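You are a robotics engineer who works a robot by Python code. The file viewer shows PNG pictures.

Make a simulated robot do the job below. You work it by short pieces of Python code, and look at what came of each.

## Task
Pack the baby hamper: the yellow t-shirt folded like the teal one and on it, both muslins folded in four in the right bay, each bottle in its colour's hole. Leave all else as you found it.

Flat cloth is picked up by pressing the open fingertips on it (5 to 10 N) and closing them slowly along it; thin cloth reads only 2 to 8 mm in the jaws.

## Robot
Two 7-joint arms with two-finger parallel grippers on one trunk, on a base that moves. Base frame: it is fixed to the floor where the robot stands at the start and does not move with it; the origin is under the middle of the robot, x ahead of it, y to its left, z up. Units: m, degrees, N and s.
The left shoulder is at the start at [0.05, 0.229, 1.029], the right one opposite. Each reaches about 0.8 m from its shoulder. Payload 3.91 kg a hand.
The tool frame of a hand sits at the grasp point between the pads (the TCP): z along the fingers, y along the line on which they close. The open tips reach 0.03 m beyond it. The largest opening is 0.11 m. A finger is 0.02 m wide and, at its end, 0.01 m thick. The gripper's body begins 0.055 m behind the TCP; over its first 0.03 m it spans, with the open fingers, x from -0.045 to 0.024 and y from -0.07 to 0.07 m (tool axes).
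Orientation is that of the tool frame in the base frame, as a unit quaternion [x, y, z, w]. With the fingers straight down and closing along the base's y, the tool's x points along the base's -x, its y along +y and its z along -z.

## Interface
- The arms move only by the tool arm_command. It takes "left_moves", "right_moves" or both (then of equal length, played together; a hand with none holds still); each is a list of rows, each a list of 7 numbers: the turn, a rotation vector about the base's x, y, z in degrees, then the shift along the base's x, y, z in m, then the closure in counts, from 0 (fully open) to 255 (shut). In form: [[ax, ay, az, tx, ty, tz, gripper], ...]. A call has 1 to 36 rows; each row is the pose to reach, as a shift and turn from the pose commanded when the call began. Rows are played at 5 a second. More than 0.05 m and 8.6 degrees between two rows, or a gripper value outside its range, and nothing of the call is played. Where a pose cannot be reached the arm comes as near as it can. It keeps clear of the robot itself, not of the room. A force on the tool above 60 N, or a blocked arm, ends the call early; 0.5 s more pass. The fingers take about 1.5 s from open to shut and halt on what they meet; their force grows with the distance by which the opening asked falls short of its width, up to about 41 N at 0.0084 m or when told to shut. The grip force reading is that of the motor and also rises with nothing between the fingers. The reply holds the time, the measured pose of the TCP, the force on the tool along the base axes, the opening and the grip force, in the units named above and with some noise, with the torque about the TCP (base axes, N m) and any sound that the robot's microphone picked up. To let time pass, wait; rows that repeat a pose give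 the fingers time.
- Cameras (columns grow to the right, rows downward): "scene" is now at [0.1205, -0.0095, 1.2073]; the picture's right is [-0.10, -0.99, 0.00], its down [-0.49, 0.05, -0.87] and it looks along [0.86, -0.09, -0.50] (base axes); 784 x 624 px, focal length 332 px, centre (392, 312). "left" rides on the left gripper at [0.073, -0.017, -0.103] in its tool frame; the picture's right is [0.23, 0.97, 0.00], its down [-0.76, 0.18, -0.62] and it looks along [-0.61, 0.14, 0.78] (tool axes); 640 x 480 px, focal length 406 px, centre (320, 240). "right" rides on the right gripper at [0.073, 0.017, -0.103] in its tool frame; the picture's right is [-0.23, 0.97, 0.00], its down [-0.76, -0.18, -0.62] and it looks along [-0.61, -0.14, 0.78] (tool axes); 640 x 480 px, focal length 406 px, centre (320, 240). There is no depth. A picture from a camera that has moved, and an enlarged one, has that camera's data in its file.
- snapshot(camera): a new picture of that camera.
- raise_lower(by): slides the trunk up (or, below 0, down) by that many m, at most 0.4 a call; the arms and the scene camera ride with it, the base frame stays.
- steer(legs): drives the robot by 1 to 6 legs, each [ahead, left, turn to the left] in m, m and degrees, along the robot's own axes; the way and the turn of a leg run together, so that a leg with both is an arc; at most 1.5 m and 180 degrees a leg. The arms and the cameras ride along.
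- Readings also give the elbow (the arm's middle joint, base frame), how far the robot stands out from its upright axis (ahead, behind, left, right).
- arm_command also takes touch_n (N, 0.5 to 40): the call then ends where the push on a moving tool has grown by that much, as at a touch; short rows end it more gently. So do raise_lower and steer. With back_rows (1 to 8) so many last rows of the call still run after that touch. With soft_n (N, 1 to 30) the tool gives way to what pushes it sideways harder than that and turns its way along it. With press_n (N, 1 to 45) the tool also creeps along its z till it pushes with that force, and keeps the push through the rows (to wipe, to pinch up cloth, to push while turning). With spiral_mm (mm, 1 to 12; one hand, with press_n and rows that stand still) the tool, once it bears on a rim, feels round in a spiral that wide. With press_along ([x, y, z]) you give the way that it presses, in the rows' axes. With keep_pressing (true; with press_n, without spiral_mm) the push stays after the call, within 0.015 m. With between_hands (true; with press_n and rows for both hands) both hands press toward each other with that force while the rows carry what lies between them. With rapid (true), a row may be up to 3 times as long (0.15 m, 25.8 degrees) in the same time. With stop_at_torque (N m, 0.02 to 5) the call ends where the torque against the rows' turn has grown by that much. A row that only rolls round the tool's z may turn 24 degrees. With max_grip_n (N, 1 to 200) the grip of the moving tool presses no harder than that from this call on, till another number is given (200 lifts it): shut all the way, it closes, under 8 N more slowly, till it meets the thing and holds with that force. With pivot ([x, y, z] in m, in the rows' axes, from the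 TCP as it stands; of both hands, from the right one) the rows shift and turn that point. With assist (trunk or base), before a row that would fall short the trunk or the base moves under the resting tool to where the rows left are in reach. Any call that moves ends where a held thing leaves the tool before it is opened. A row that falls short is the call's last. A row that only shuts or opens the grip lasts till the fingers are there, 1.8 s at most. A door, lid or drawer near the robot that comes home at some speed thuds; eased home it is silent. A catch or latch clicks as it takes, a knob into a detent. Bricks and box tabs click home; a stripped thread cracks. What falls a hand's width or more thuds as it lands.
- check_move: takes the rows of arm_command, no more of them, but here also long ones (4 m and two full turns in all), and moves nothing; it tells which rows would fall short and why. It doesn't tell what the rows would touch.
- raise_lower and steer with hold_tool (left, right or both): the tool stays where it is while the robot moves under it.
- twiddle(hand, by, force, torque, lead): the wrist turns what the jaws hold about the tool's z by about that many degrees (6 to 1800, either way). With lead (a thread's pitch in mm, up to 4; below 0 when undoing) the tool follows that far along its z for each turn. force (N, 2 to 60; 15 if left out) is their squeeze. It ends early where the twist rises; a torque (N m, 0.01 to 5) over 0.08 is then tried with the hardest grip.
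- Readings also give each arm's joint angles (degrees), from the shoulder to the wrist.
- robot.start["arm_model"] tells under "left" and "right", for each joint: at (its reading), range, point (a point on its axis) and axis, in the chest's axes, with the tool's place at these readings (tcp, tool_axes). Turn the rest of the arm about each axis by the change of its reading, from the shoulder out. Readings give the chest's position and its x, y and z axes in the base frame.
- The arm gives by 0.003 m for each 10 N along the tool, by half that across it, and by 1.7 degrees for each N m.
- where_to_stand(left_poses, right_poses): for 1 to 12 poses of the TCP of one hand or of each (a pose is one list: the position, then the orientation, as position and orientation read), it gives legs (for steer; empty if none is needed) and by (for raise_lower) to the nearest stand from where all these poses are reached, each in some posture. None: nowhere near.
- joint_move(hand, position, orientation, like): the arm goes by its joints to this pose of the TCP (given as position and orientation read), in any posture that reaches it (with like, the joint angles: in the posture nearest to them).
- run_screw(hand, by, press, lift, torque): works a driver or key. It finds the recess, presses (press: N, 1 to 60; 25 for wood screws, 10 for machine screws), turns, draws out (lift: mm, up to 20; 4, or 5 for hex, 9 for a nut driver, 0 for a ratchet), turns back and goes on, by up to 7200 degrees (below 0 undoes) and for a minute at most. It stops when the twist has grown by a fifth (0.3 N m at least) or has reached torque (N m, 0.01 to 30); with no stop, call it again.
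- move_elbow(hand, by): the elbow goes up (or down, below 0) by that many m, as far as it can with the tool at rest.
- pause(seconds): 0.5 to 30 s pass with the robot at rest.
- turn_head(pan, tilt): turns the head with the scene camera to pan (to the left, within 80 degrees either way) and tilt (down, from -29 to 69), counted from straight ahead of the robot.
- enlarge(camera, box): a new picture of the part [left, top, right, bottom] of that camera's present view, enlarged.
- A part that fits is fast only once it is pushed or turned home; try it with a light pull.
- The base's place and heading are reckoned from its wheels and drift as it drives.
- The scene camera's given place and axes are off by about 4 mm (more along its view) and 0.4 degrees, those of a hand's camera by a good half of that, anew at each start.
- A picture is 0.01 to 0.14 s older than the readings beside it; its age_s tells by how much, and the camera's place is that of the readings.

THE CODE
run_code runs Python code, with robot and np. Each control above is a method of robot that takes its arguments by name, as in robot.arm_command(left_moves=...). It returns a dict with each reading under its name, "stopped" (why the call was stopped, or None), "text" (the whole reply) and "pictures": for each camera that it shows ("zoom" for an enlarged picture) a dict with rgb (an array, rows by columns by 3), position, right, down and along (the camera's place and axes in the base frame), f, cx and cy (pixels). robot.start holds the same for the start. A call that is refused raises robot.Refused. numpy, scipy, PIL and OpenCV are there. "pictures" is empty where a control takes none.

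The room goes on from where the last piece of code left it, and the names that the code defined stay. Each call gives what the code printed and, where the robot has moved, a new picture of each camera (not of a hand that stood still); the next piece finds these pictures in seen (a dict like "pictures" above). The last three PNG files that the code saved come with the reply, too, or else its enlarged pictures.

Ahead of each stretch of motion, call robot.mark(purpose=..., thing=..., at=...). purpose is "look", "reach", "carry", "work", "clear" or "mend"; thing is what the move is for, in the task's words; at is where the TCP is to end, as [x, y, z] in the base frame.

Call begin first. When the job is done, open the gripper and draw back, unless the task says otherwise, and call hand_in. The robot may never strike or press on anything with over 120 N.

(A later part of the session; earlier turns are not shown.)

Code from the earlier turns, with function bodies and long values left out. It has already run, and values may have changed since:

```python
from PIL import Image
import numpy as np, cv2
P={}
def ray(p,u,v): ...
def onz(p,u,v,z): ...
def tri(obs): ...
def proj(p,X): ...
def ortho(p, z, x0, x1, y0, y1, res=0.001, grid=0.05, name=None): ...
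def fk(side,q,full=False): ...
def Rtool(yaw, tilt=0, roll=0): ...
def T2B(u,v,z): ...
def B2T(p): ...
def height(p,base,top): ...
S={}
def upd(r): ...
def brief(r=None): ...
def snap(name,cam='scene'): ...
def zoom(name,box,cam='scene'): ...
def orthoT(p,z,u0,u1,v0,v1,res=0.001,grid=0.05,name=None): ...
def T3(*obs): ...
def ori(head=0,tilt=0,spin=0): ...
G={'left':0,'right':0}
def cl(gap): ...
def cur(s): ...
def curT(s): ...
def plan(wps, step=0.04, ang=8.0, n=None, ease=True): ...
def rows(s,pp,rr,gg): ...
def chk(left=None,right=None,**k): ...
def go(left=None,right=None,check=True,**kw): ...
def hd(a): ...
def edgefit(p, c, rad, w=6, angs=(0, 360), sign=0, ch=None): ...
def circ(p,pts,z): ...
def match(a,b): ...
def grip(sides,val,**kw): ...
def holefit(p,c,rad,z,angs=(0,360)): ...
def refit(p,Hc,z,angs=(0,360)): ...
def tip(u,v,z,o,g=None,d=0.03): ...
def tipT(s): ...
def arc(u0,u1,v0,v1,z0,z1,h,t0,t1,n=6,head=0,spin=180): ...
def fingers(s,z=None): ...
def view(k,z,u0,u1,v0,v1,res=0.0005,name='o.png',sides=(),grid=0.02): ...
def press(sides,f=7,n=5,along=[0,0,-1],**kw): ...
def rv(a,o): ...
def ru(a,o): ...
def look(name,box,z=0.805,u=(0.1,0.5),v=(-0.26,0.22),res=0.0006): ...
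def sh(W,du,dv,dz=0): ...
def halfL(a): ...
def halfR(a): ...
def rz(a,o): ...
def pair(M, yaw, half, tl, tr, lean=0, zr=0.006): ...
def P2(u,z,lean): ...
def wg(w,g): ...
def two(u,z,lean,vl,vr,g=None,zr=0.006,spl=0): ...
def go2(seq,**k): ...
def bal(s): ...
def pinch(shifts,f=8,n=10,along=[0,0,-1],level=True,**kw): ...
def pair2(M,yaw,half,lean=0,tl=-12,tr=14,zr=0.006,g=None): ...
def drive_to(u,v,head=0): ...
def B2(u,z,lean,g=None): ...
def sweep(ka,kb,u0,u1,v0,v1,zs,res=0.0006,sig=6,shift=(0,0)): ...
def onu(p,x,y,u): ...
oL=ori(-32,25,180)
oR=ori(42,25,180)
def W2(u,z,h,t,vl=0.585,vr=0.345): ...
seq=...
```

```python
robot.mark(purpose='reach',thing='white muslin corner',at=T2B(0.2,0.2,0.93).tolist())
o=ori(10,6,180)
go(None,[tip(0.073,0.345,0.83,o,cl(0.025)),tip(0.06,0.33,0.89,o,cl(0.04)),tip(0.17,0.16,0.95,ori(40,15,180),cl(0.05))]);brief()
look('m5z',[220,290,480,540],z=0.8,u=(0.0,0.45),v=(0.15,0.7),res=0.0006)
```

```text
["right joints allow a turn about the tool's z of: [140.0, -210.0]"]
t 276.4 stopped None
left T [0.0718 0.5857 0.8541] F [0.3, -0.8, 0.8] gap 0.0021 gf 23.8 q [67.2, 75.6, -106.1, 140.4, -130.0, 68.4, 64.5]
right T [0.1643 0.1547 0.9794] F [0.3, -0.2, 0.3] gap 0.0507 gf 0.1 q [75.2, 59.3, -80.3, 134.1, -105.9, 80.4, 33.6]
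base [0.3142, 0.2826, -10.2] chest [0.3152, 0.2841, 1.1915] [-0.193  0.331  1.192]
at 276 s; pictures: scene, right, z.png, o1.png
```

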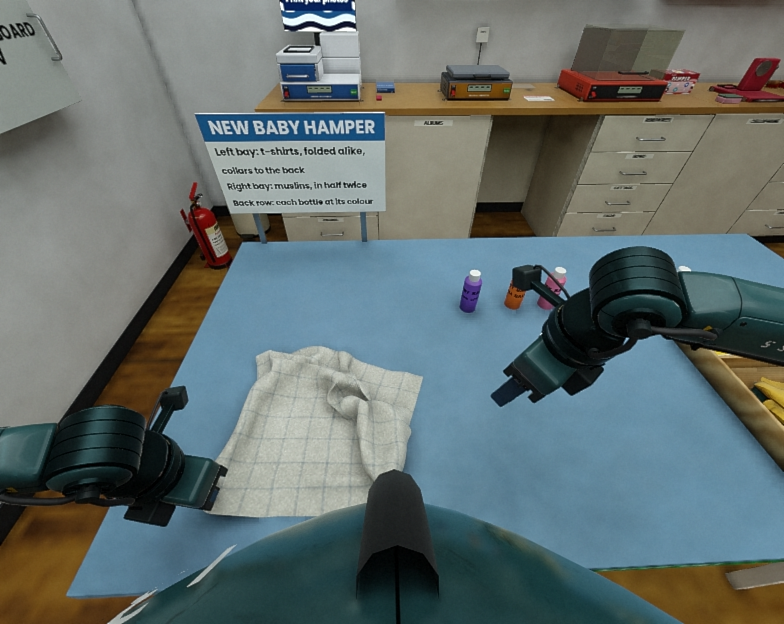

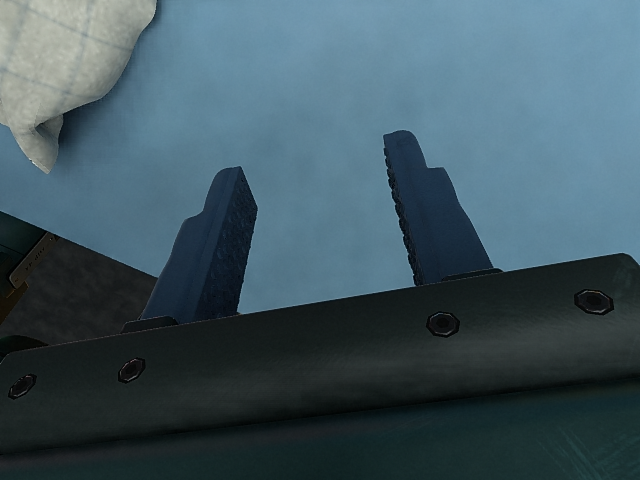

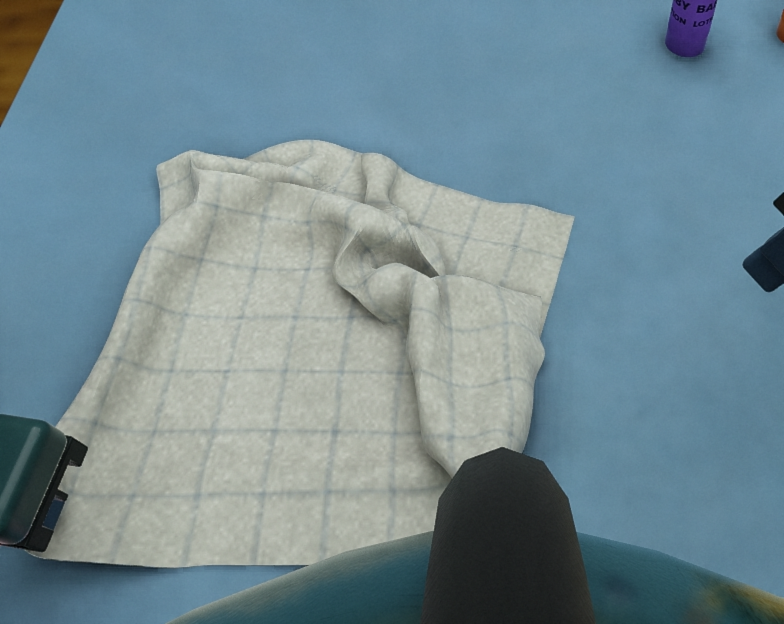

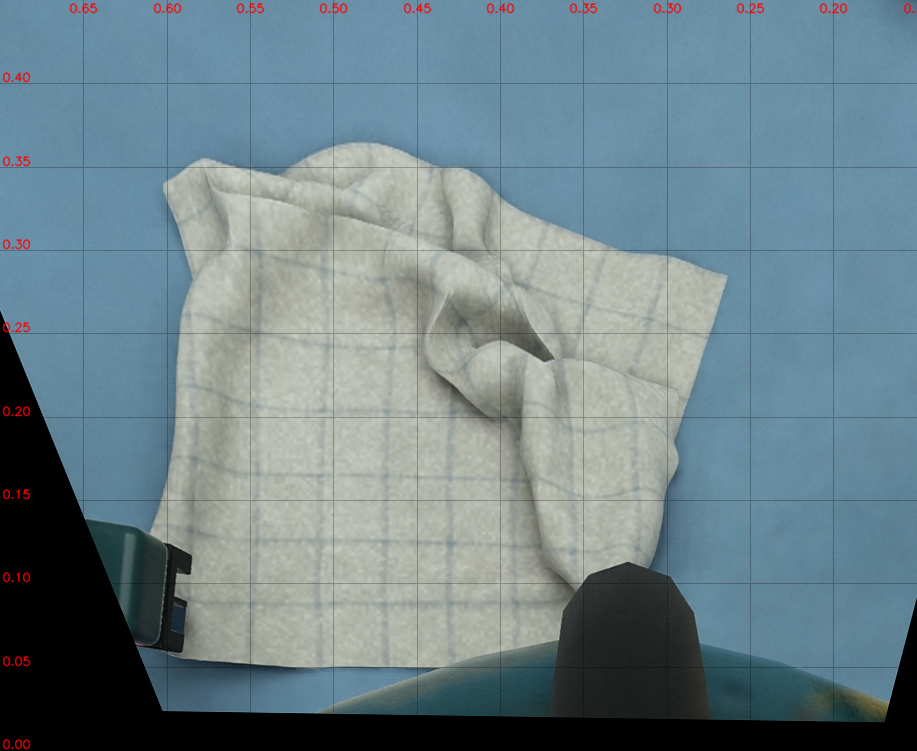

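```python
go(None,[tip(0.18,0.245,0.90,ori(75,45,180),cl(0.05))]);brief()
snap('m6r','right');zoom('m6z',[320,360,440,490]);
```

```text
["right joints allow a turn about the tool's z of: [190.0, -150.0]"]
t 278.4 stopped None
left T [0.0719 0.5857 0.8541] F [0.3, -0.8, 0.8] gap 0.0021 gf 23.6 q [67.2, 75.6, -106.1, 140.5, -129.9, 68.4, 64.4]
right T [0.1741 0.225  0.9214] F [0.2, -1.0, 0.8] gap 0.0507 gf 0.1 q [60.5, 61.3, -85.4, 125.1, -101.3, 36.8, -17.8]
base [0.3142, 0.2826, -10.2] chest [0.3152, 0.284, 1.1914] [-0.193  0.331  1.191]
at 278 s; pictures: scene, right, 416_zoom.png
```

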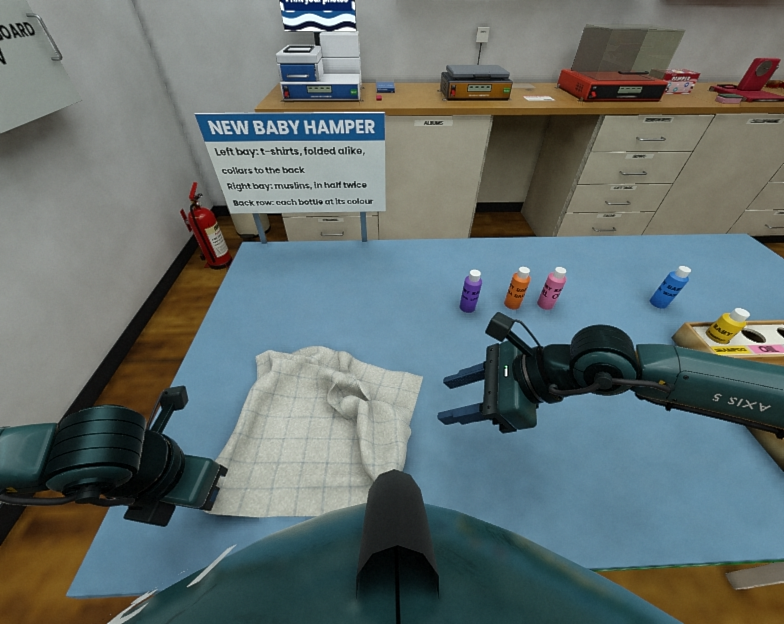

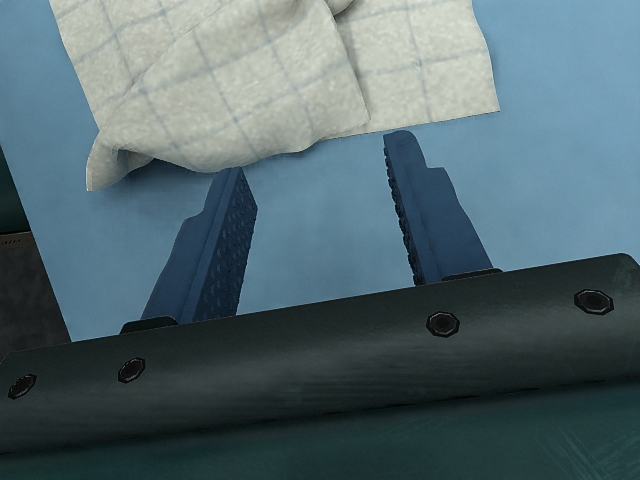

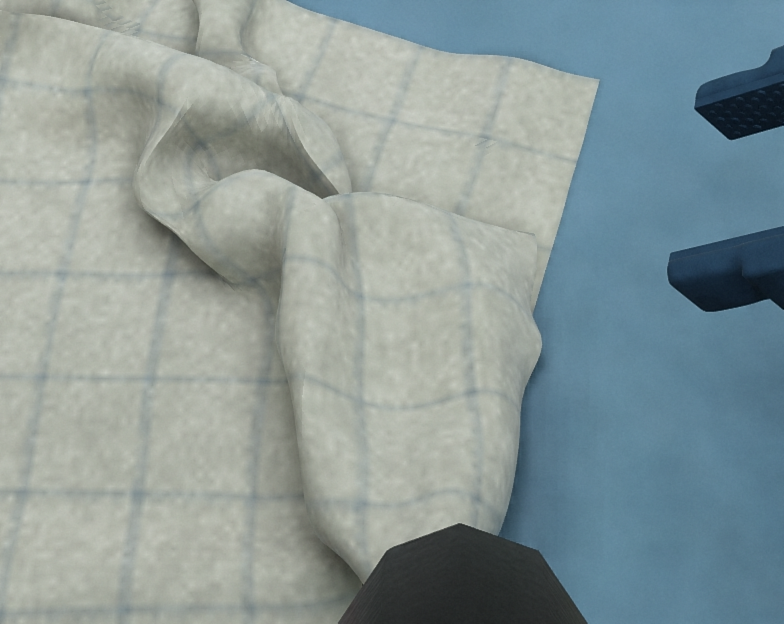

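```python
import inspect
print(brief(S) if callable(brief) else '')
```

```text
t 278.4 stopped None
left T [0.0719 0.5857 0.8541] F [0.3, -0.8, 0.8] gap 0.0021 gf 23.6 q [67.2, 75.6, -106.1, 140.5, -129.9, 68.4, 64.4]
right T [0.1741 0.225  0.9214] F [0.2, -1.0, 0.8] gap 0.0507 gf 0.1 q [60.5, 61.3, -85.4, 125.1, -101.3, 36.8, -17.8]
base [0.3142, 0.2826, -10.2] chest [0.3152, 0.284, 1.1914] [-0.193  0.331  1.191]
None
at 278 s; pictures: none, as the robot has not moved
```

```python
snap('w0s');snap('w0r','right');snap('w0l','left')
Image.fromarray(P['w0s']['rgb']).save('a.png')
Image.fromarray(P['w0r']['rgb']).save('b.png')
view('w0r',0.81,0.0,0.42,0.18,0.66,0.0006,'o1.png',grid=0.05)
```

```text
at 278 s; pictures: a.png, b.png, o1.png
```

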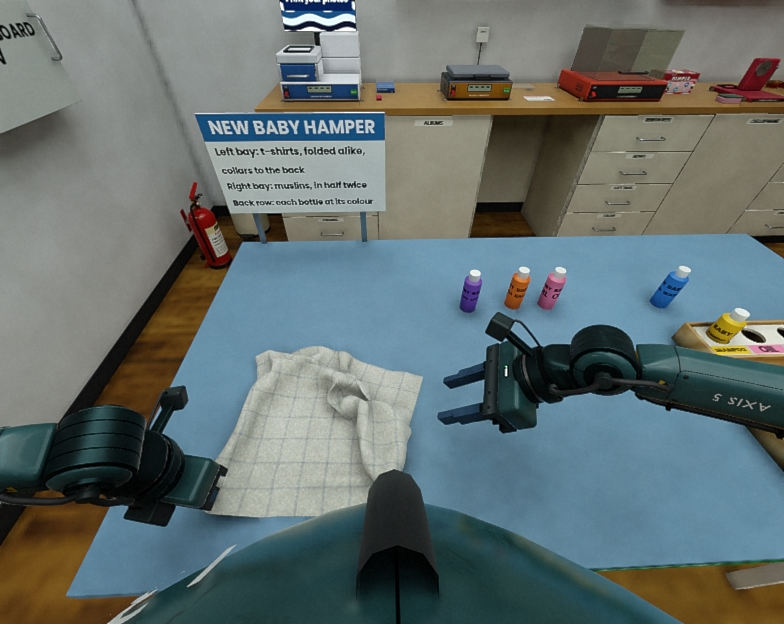

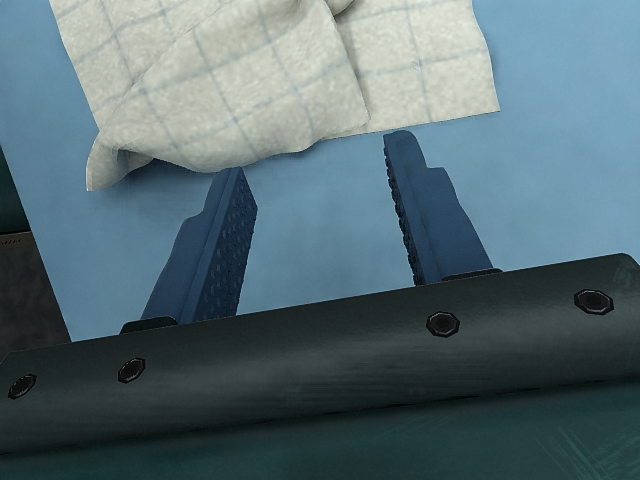

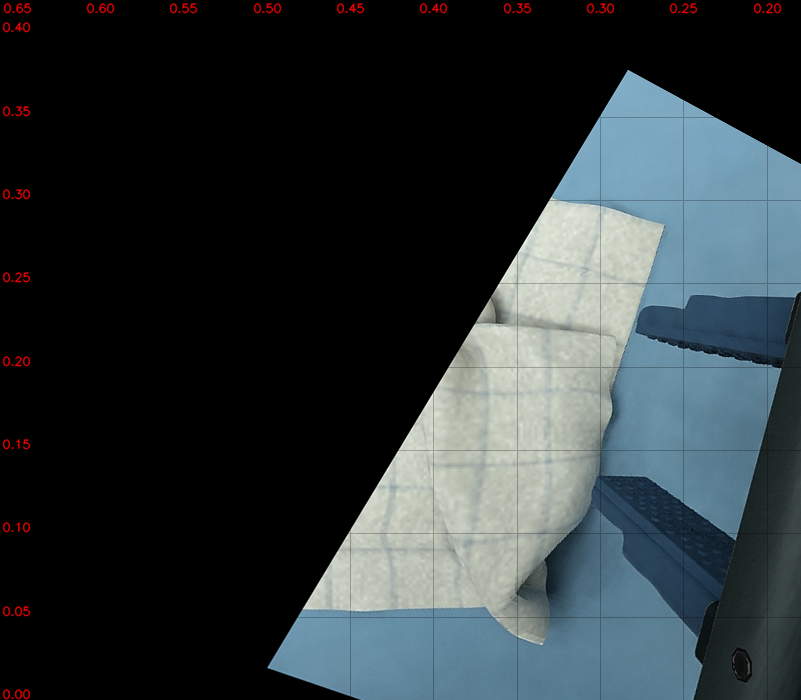

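```python
zoom('w0z',[190,325,450,535]);Image.fromarray(P['w0z']['rgb']).save('z.png')
zoom('w0z2',[300,340,440,490]);Image.fromarray(P['w0z2']['rgb']).save('z2.png')
zoom('w0z3',[60,0,420,230],'right');Image.fromarray(P['w0z3']['rgb']).save('z3.png')
```

```text
at 278 s; pictures: z.png, z2.png, z3.png
```

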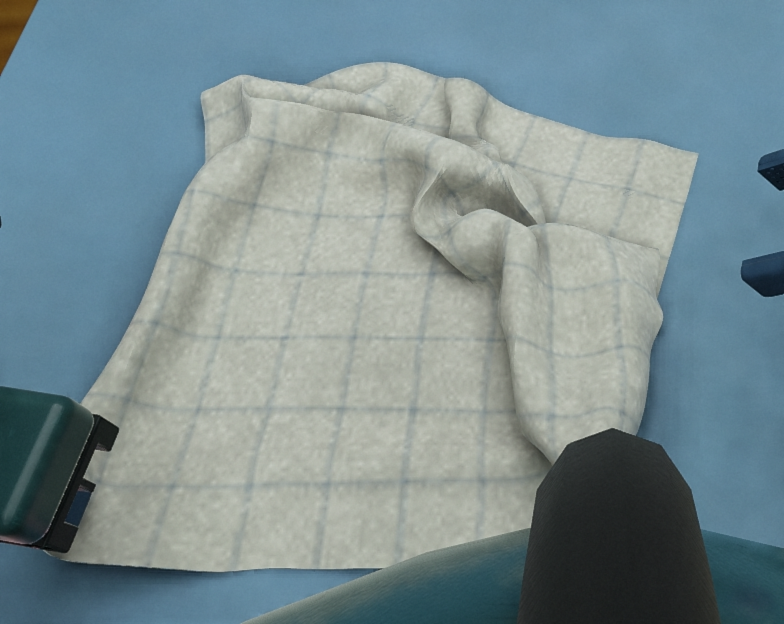

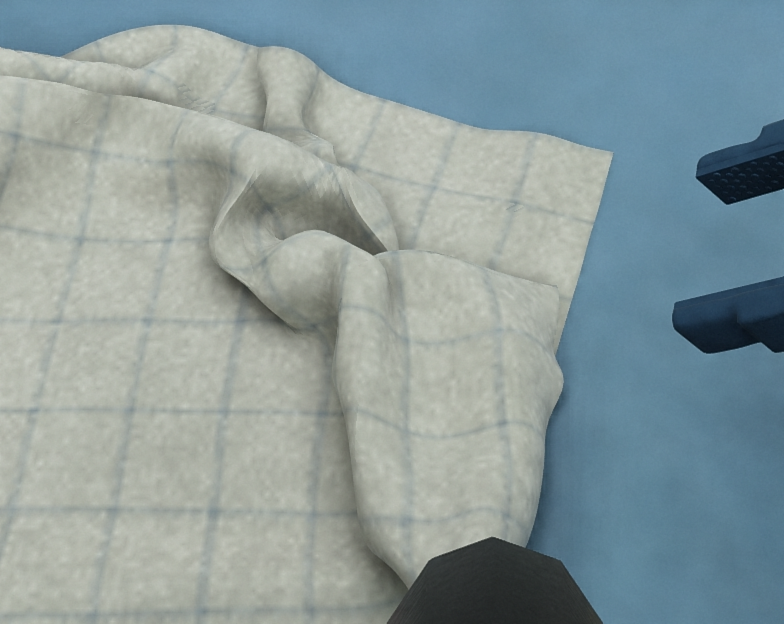

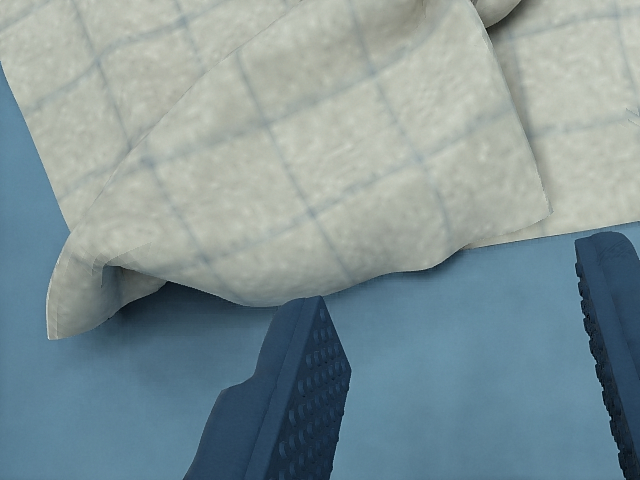

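```python
for a,b in [((497,330),(415,170)),((407,345),(378,88)),((505,428),(310,213)),((408,432),(268,125)),((503,515),(205,262)),((410,520),(148,162)),((559,289),(551,213)),((563,380),(432,269)),((400,250),(488,30))]:
    print(a,T3(('w0z2',*a),('w0z3',*b)))
print('flat corner',T3(('w0z2',613,152),('w0r',499,110)))
print('flat X',T3(('w0z2',515,207),('w0r',421,63)))
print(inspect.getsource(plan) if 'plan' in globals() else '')
```

```text
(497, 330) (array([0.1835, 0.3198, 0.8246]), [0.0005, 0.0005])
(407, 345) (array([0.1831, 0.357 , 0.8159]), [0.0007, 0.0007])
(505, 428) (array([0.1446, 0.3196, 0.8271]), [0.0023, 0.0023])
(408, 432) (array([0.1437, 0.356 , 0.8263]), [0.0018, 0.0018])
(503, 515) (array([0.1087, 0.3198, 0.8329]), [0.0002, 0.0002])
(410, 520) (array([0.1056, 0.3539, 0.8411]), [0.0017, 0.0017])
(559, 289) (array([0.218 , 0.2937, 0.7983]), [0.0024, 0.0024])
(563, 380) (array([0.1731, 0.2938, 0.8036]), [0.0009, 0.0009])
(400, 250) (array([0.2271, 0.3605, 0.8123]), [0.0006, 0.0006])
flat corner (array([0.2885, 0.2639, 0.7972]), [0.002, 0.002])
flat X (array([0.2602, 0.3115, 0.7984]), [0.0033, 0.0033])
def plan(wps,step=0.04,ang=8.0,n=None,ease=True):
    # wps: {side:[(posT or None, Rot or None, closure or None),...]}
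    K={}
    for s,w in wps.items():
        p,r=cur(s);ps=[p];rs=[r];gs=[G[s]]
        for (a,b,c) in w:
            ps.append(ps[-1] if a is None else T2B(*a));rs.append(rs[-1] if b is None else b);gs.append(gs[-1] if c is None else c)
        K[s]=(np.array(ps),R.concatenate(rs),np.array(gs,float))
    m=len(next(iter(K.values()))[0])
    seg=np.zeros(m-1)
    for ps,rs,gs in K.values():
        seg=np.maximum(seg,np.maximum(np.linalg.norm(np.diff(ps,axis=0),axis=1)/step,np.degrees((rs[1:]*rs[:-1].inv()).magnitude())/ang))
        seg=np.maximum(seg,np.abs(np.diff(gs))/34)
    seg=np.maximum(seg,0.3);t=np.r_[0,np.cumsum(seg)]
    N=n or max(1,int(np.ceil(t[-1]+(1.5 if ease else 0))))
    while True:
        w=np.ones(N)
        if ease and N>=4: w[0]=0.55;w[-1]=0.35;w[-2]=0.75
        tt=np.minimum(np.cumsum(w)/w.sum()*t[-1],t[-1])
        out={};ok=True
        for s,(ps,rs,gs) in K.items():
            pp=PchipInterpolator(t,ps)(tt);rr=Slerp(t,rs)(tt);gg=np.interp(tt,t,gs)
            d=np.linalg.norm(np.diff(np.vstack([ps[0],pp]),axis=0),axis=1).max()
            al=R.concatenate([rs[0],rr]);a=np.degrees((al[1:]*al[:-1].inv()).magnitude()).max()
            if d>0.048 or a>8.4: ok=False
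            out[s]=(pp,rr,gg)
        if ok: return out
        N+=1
at 278 s; pictures: none, as the robot has not moved
```

```python
for s in ('left','right'):
    print([ (j['range']) for j in robot.start['arm_model'][s]['joints']] if 'joints' in robot.start['arm_model'][s] else robot.start['arm_model'][s])
print(robot.start['chest position'] if 'chest position' in robot.start else robot.start.keys())
print(tipT('left'),tipT('right'))
```

```text
{'at': [123.77, 25.46, -95.17, 93.57, -58.84, 97.8, -111.21], 'range': [[-66.0, 170.0], [-23.0, 147.0], [-147.0, 147.0], [2.0, 144.0], [-164.0, 164.0], [-115.0, 115.0], [-172.0, 172.0]], 'point': [[0.05, 0.1646, 0.0], [0.05, 0.229, 0.0], [0.1198, 0.269, 0.0467], [0.2908, 0.3443, 0.1589], [0.3407, 0.263, 0.1817], [0.4138, 0.0744, 0.2085], [0.4136, 0.0746, 0.1535]], 'axis': [[0.0, -1.0, 0.0], [-0.5559, 0.0, 0.8313], [-0.7506, -0.4298, -0.5019], [0.5214, 0.0814, -0.8494], [-0.3584, 0.9243, -0.1314], [0.9324, 0.3613, -0.0021], [0.0035, -0.0033, 1.0]], 'slides': [False, False, False, False, False, False, False], 'tcp': [0.4131, 0.0751, 0.0185], 'tool_axes': [[-1.0, 0.0006, 0.0035], [0.0006, 1.0, 0.0033], [-0.0035, 0.0033, -1.0]]}
{'at': [131.5, 57.06, -106.51, 115.76, -62.33, 98.06, -122.7], 'range': [[-66.0, 170.0], [-23.0, 147.0], [-147.0, 147.0], [2.0, 144.0], [-164.0, 164.0], [-115.0, 115.0], [-172.0, 172.0]], 'point': [[0.05, -0.1646, 0.0], [0.05, -0.229, 0.0], [0.0879, -0.3071, 0.0335], [0.1921, -0.4787, 0.1181], [0.2577, -0.4092, 0.14], [0.3669, -0.239, 0.1669], [0.3668, -0.2395, 0.1119]], 'axis': [[0.0, -1.0, 0.0], [0.6627, 0.0, -0.7489], [0.4072, -0.8392, 0.3603], [-0.4567, 0.1545, 0.8761], [0.5353, 0.8343, 0.1319], [-0.8414, 0.5405, -0.0039], [-0.0013, -0.0092, -1.0]], 'slides': [False, False, False, False, False, False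, False], 'tcp': [0.3666, -0.2408, -0.023], 'tool_axes': [[-1.0, 0.0002, 0.0013], [0.0002, 1.0, -0.0092], [-0.0013, -0.0092, -1.0]]}
[-0.0, 0.0, 1.0293]
[0.075  0.585  0.8243] [0.1797 0.2456 0.9003]
at 278 s; pictures: none, as the robot has not moved
```

```python
for sp in (180,0):
    print('spin',sp)
    a=tip(0.192,0.316,0.86,ori(0,5,sp),cl(0.06));b=tip(0.192,0.316,0.808,ori(0,5,sp))
    l0=tip(0.075,0.585,0.825,ori(-10,6,180))
    for t in (20,40):
        c=tip(0.15,0.28,1.0,ori(0,t/2,sp-60));d=tip(0.14,0.25,1.24,ori(0,t,sp-90))
        lc=tip(0.11,0.58,1.0,ori(0,t/2,180));ld=tip(0.14,0.58,1.234,ori(0,t,180))
        chk([l0,l0,lc,ld],[a,b,c,d])
```

```text
spin 180
rows 27 left hand would fall short: row 16, 17, 18, 19, 20, 21, 22, 23, 24, 25, 26, 27 (row 16: joint 4 at its end (1 is at the shoulder); short by 0.022 m and 1.0 degrees; another posture of the arm reaches the last pose; with assist the robot looks for a place from which the rows are in reach)
rows 27 left hand would fall short: row 15, 16, 17, 18, 19, 20, 21, 22, 23, 24, 25, 26, 27 (row 15: joint 4 at its end (1 is at the shoulder); short by 0.013 m and 2.0 degrees; another posture of the arm reaches the last pose; with assist the robot looks for a place from which the rows are in reach)
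right hand would fall short: row 23, 24, 25, 26, 27 (row 23: joint 6, 7 at its end (1 is at the shoulder); short by 0.038 m and 6.0 degrees; the last pose is in reach with the trunk moved by 0.05 m; with assist the robot looks for a place from which the rows are in reach)
spin 0
rows 31 left hand would fall short: row 20, 21, 22, 23, 24, 25, 26, 27, 28, 29, 30, 31 (row 20: joint 4 at its end (1 is at the shoulder); short by 0.024 m and 1.0 degrees; another posture of the arm reaches the last pose; with assist the robot looks for a place from which the rows are in reach)
rows 31 left hand would fall short: row 19, 20, 21, 22, 23, 24, 25, 26, 27, 28, 29, 30, 31 (row 19: joint 4 at its end (1 is at the shoulder); short by 0.015 m and 2.0 degrees; another posture of the arm reaches the last pose; with assist the robot looks for a place from which the rows are in reach)
right hand would fall short: row 31 (row 31: the arm would meet the robot's body; short by 0.017 m and 2.0 degrees; the last pose is in reach with the trunk moved by 0.05 m; with assist the robot looks for a place from which the rows are in reach)
at 278 s; pictures: scene
```

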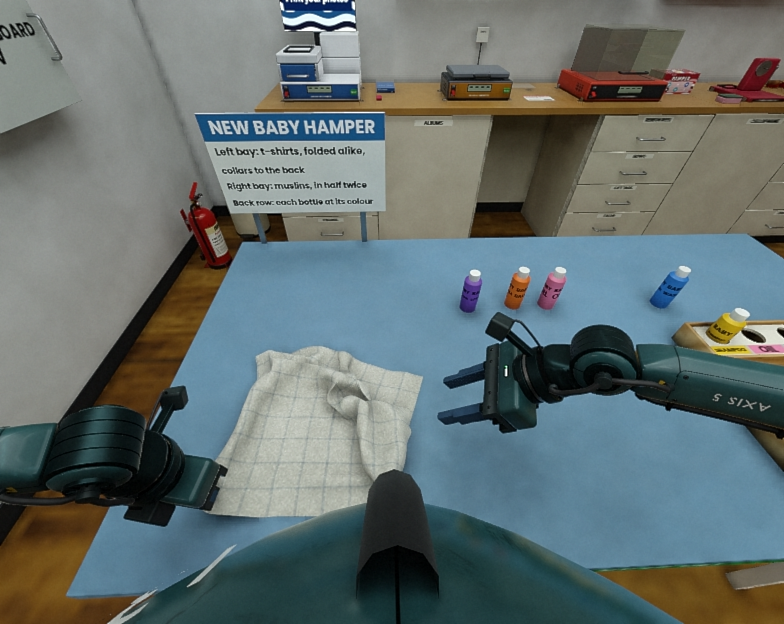

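```python
def D2(u,z,t,vl,vr,g=None,hl=0,hr=0): return tip(u,vl,z,ori(hl,t,180),g),tip(u,vr,z+0.006,ori(hr,t,-90-hr),g)
a=tip(0.192,0.316,0.86,ori(0,5,0),cl(0.06));b=tip(0.192,0.316,0.808,ori(0,5,0))
l0=tip(0.075,0.585,0.825,ori(-10,6,180))
seq=[(l0,a),(l0,b),(tip(0.15,0.58,0.90,ori(-5,8,180)),tip(0.20,0.295,0.90,ori(0,8,-35))),D2(0.23,1.03,10,0.575,0.26),D2(0.24,1.25,15,0.575,0.245),D2(0.32,1.2,15,0.575,0.245),D2(0.47,1.01,15,0.575,0.245),D2(0.35,0.94,20,0.575,0.245),D2(0.27,0.815,30,0.575,0.245)]
for k in (5,7,9): chk([s[0] for s in seq[:k]],[s[1] for s in seq[:k]])
```

```text
rows 34 every row is in reach
rows 47 every row is in reach
rows 55 every row is in reach
at 278 s; pictures: scene
```

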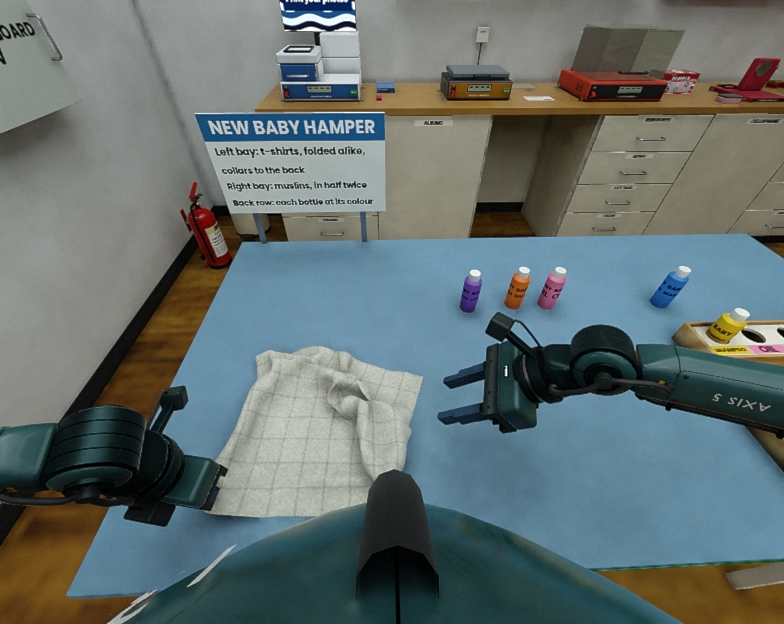

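```python
robot.mark(purpose='reach',thing='white muslin',at=T2B(0.19,0.316,0.838).tolist())
go(right=[tip(0.192,0.314,0.852,ori(0,5,0),cl(0.058))])
snap('w1r','right');snap('w1s')
print(tipT('right'))
view('w1r',0.815,0.08,0.32,0.22,0.44,0.0004,'o1.png',sides=('right',),grid=0.02)
```

```text
["right joints allow a turn about the tool's z of: [290.0, -80.0]"]
[0.1922 0.3137 0.8518]
at 282 s; pictures: scene, right, o1.png
```

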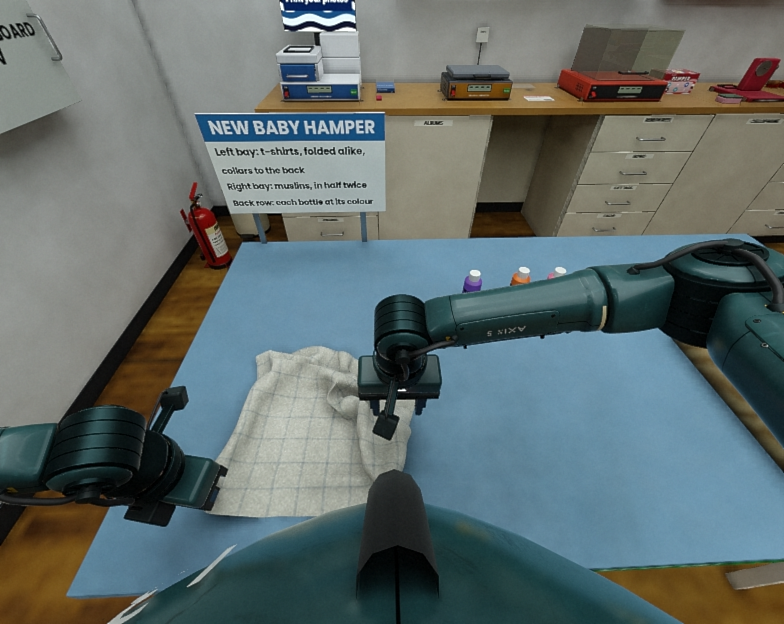

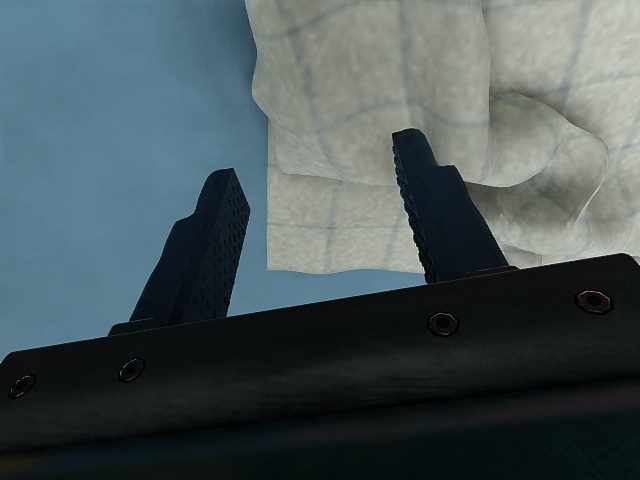

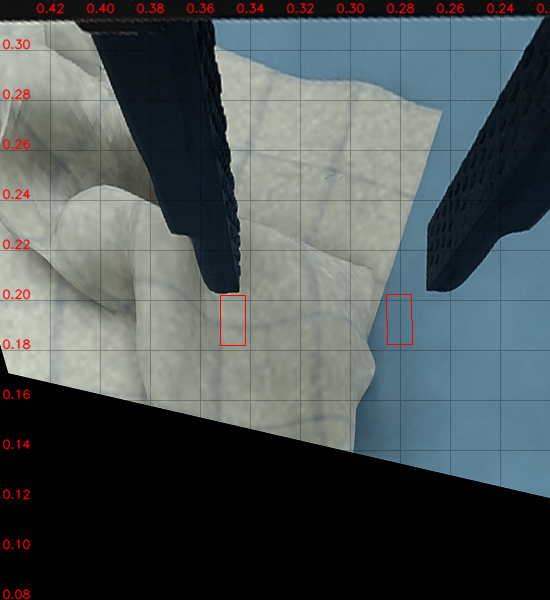

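```python
go(right=[tip(0.191,0.315,0.809,ori(0,5,0))],step=0.015,touch_n=2.5)
print(tipT('right'),S['right_force'] if 'right_force' in S else '')
snap('w2r','right');Image.fromarray(P['w2r']['rgb']).save('a.png')
brief(S)
```

```text
["right joints allow a turn about the tool's z of: [300.0, -90.0]"]
[0.1907 0.3156 0.8094] 
t 284.3 stopped None
left T [0.0718 0.5857 0.8541] F [0.5, -0.8, 0.8] gap 0.0021 gf 23.8 q [67.2, 75.5, -106.1, 140.4, -130.0, 68.4, 64.5]
right T [0.1882 0.3156 0.8393] F [0.0, -0.4, 1.2] gap 0.0567 gf 0.1 q [77.1, 16.0, -106.1, 101.5, -111.9, 73.6, -89.5]
base [0.3142, 0.2826, -10.2] chest [0.315, 0.2842, 1.1915] [-0.193  0.331  1.192]
at 284 s; pictures: scene, right, a.png
```

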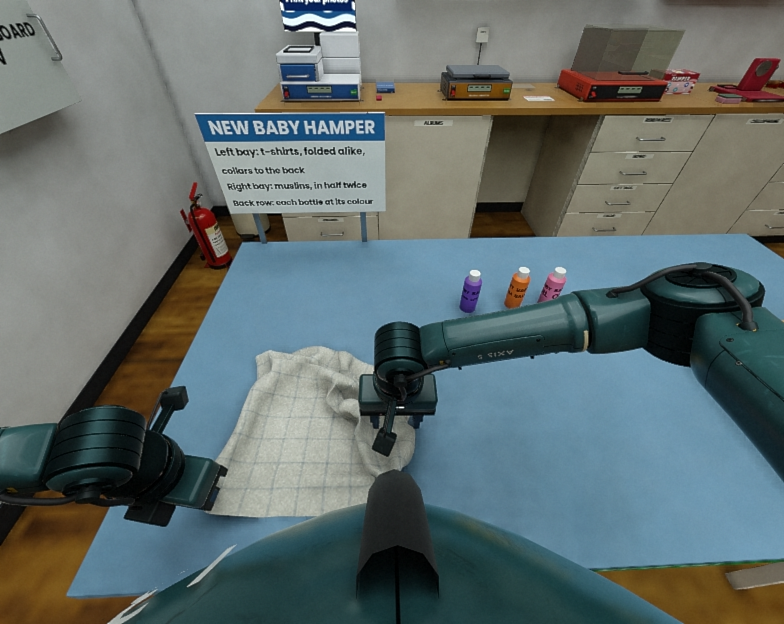

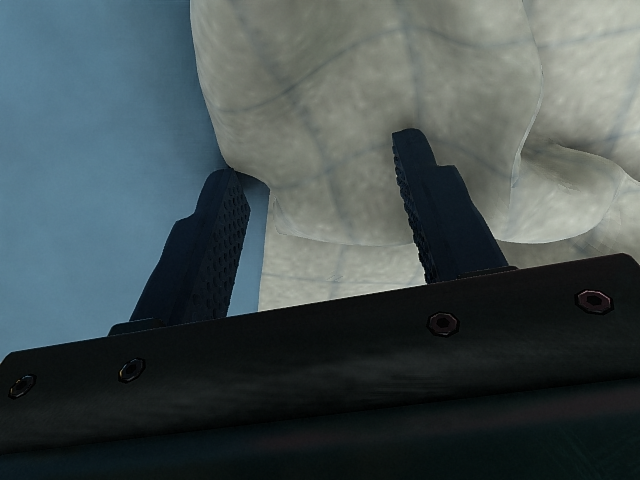

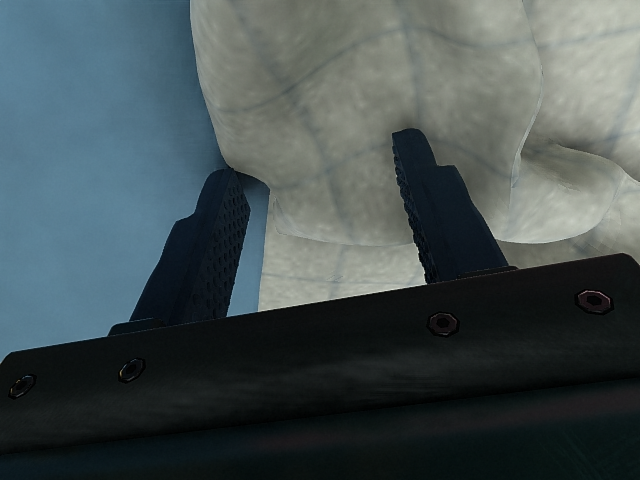

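```python
g0=G['right']
rw=[[0,0,0,0,0,0,float(g0+(cl(0.008)-g0)*k/6)] for k in range(1,7)]+[[0,0,0,0,0,0,255.0]]*2
r=upd(robot.arm_command(right_moves=rw));G['right']=255
brief(S)
```

```text
t 287.8 stopped None
left T [0.0718 0.5857 0.8541] F [0.5, -0.8, 0.7] gap 0.0021 gf 23.8 q [67.2, 75.5, -106.1, 140.4, -130.0, 68.4, 64.5]
right T [0.1884 0.3155 0.8394] F [0.1, -0.4, 1.4] gap 0.0021 gf 29.6 q [77.2, 15.7, -106.2, 101.3, -111.7, 74.0, -89.5]
base [0.3142, 0.2826, -10.2] chest [0.3151, 0.2842, 1.1915] [-0.193  0.331  1.192]
at 288 s; pictures: scene, right
```

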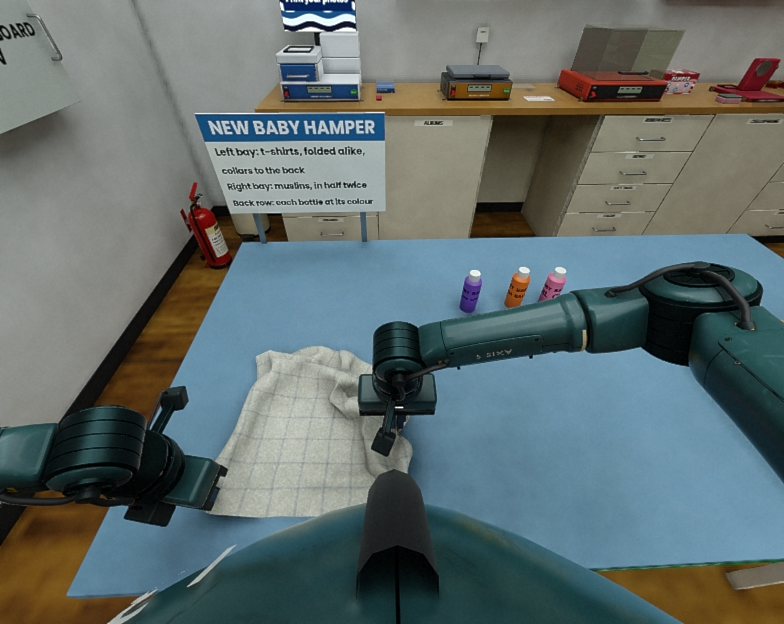

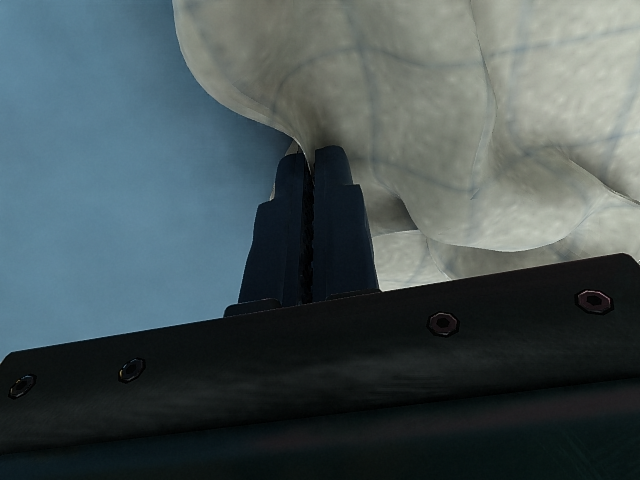

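```python
robot.mark(purpose='work',thing='white muslin',at=T2B(0.23,0.275,1.09).tolist())
seq=[(tip(0.15,0.58,0.90,ori(-5,8,180)),tip(0.20,0.305,0.90,ori(0,8,-35))),D2(0.23,1.06,10,0.575,0.28)]
go2(seq,step=0.035)
brief(S)
snap('w3s');zoom('w3z',[130,150,530,470]);Image.fromarray(P['w3z']['rgb']).save('z.png')
```

```text
["left joints allow a turn about the tool's z of: [230.0, -110.0]", "right joints allow a turn about the tool's z of: [180.0, -160.0]"]
t 290.9 stopped None
left T [0.2255 0.5755 1.0904] F [0.1, -0.8, 0.5] gap 0.0021 gf 23.6 q [97.8, 61.6, -82.0, 119.3, -88.1, 95.9, 58.5]
right T [0.2245 0.2795 1.0957] F [0.2, 0.0, 0.1] gap 0.0021 gf 29.3 q [96.8, 24.0, -80.7, 107.7, -90.7, 98.6, -7.6]
base [0.3142, 0.2826, -10.2] chest [0.3152, 0.2842, 1.1916] [-0.193  0.331  1.192]
at 292 s; pictures: scene, right, left, z.png
```

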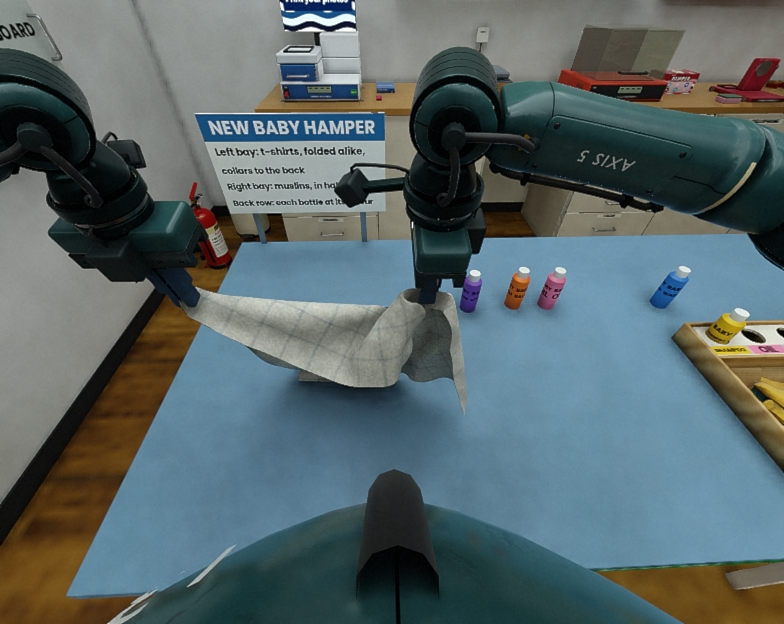

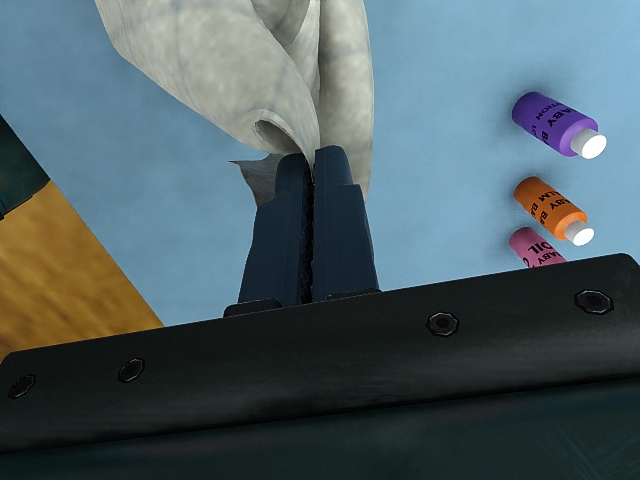

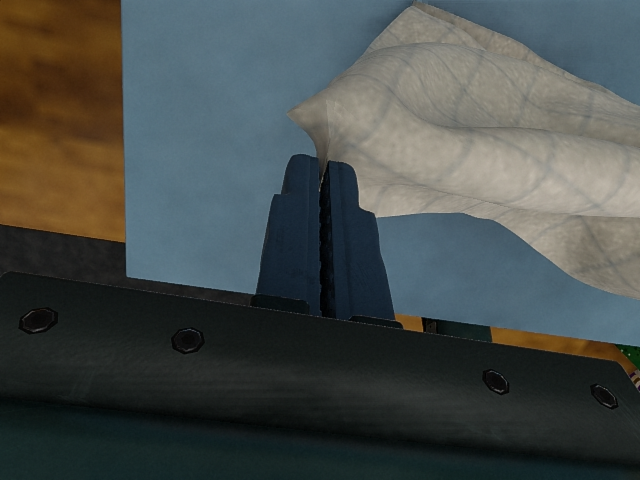

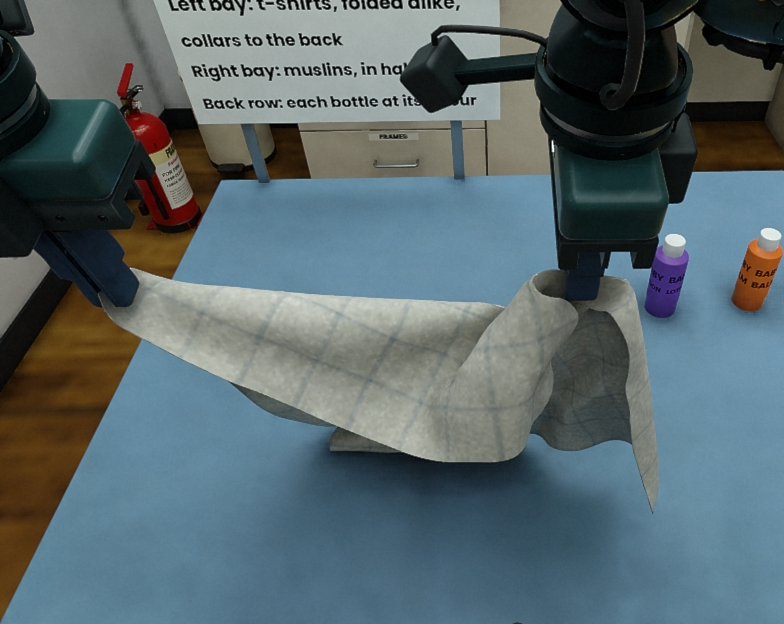

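```python
snap('w3r','right');snap('w3l','left')
zoom('w3z2',[340,270,500,430]);Image.fromarray(P['w3z2']['rgb']).save('z.png')
zoom('w3z3',[170,0,450,220],'right');Image.fromarray(P['w3z3']['rgb']).save('z2.png')
zoom('w3z4',[280,0,640,300],'left');Image.fromarray(P['w3z4']['rgb']).save('z3.png')
print('hang corner',T3(('w3z',653,512),('w3r',230,162)))
print('table corner',T3(('w3z',330,449),('w3l',413,4)),B2T(onz(P['w3z'],330,449,0.80)),B2T(onz(P['w3l'],413,4,0.797)))
```

```text
hang corner (array([0.1694, 0.2125, 0.8746]), [0.0026, 0.0026])
table corner (array([0.304 , 0.5039, 0.7787]), [0.0122, 0.0122]) [0.2801 0.5049 0.8   ] [0.3109 0.4988 0.797 ]
at 294 s; pictures: z.png, z2.png, z3.png
```

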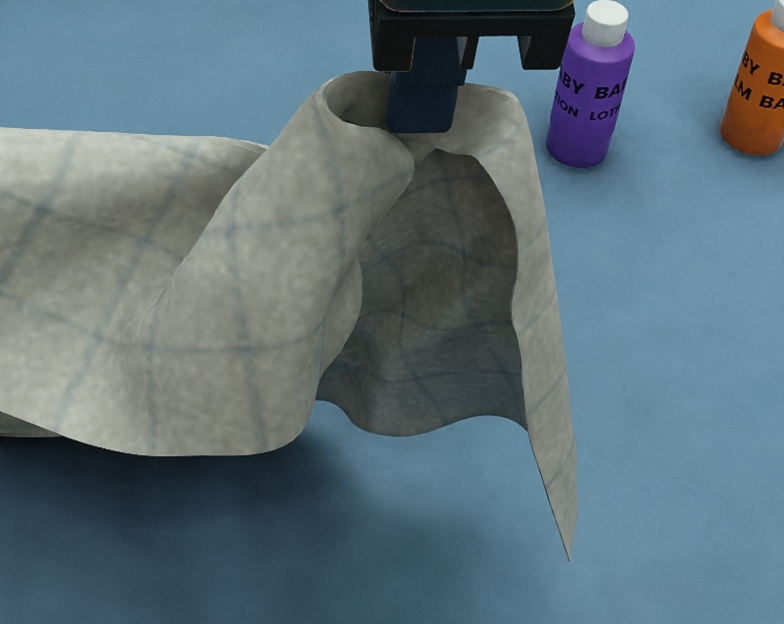

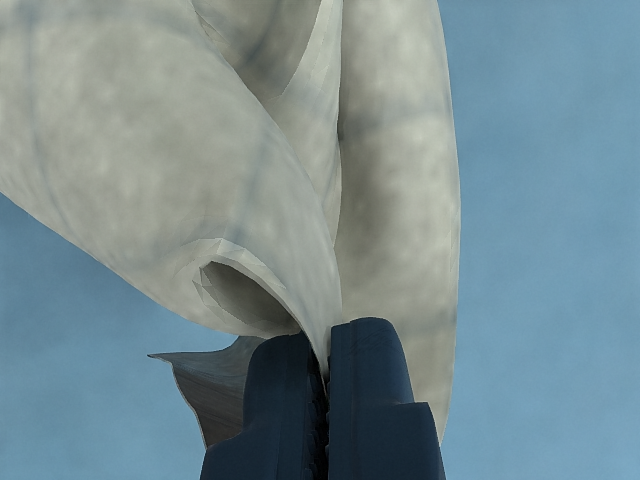

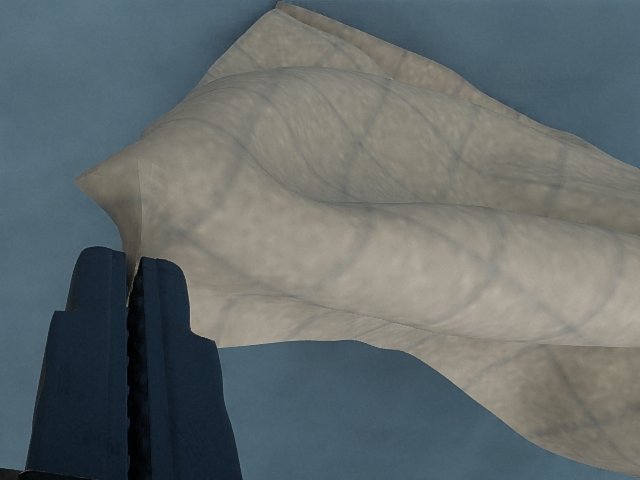

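```python
robot.mark(purpose='work',thing='white muslin',at=T2B(0.26,0.275,1.27).tolist())
go2([D2(0.27,1.24,15,0.575,0.275)],step=0.035)
brief(S)
snap('w4s');snap('w4r','right');snap('w4l','left');zoom('w4z',[120,30,560,450]);Image.fromarray(P['w4z']['rgb']).save('z.png')
```

```text
["left joints allow a turn about the tool's z of: [220.0, -120.0]", "right joints allow a turn about the tool's z of: [220.0, -150.0]"]
t 295.6 stopped None
left T [0.2611 0.5742 1.2685] F [0.3, -0.9, 0.5] gap 0.0021 gf 23.4 q [126.0, 49.8, -89.0, 96.2, -74.6, 105.4, 49.4]
right T [0.2618 0.2758 1.2745] F [0.1, -0.3, -0.2] gap 0.0021 gf 29.0 q [122.9, 18.9, -84.4, 83.7, -73.8, 102.8, -23.7]
base [0.3142, 0.2826, -10.2] chest [0.3151, 0.2843, 1.1907] [-0.193  0.331  1.191]
at 297 s; pictures: scene, right, left, z.png
```

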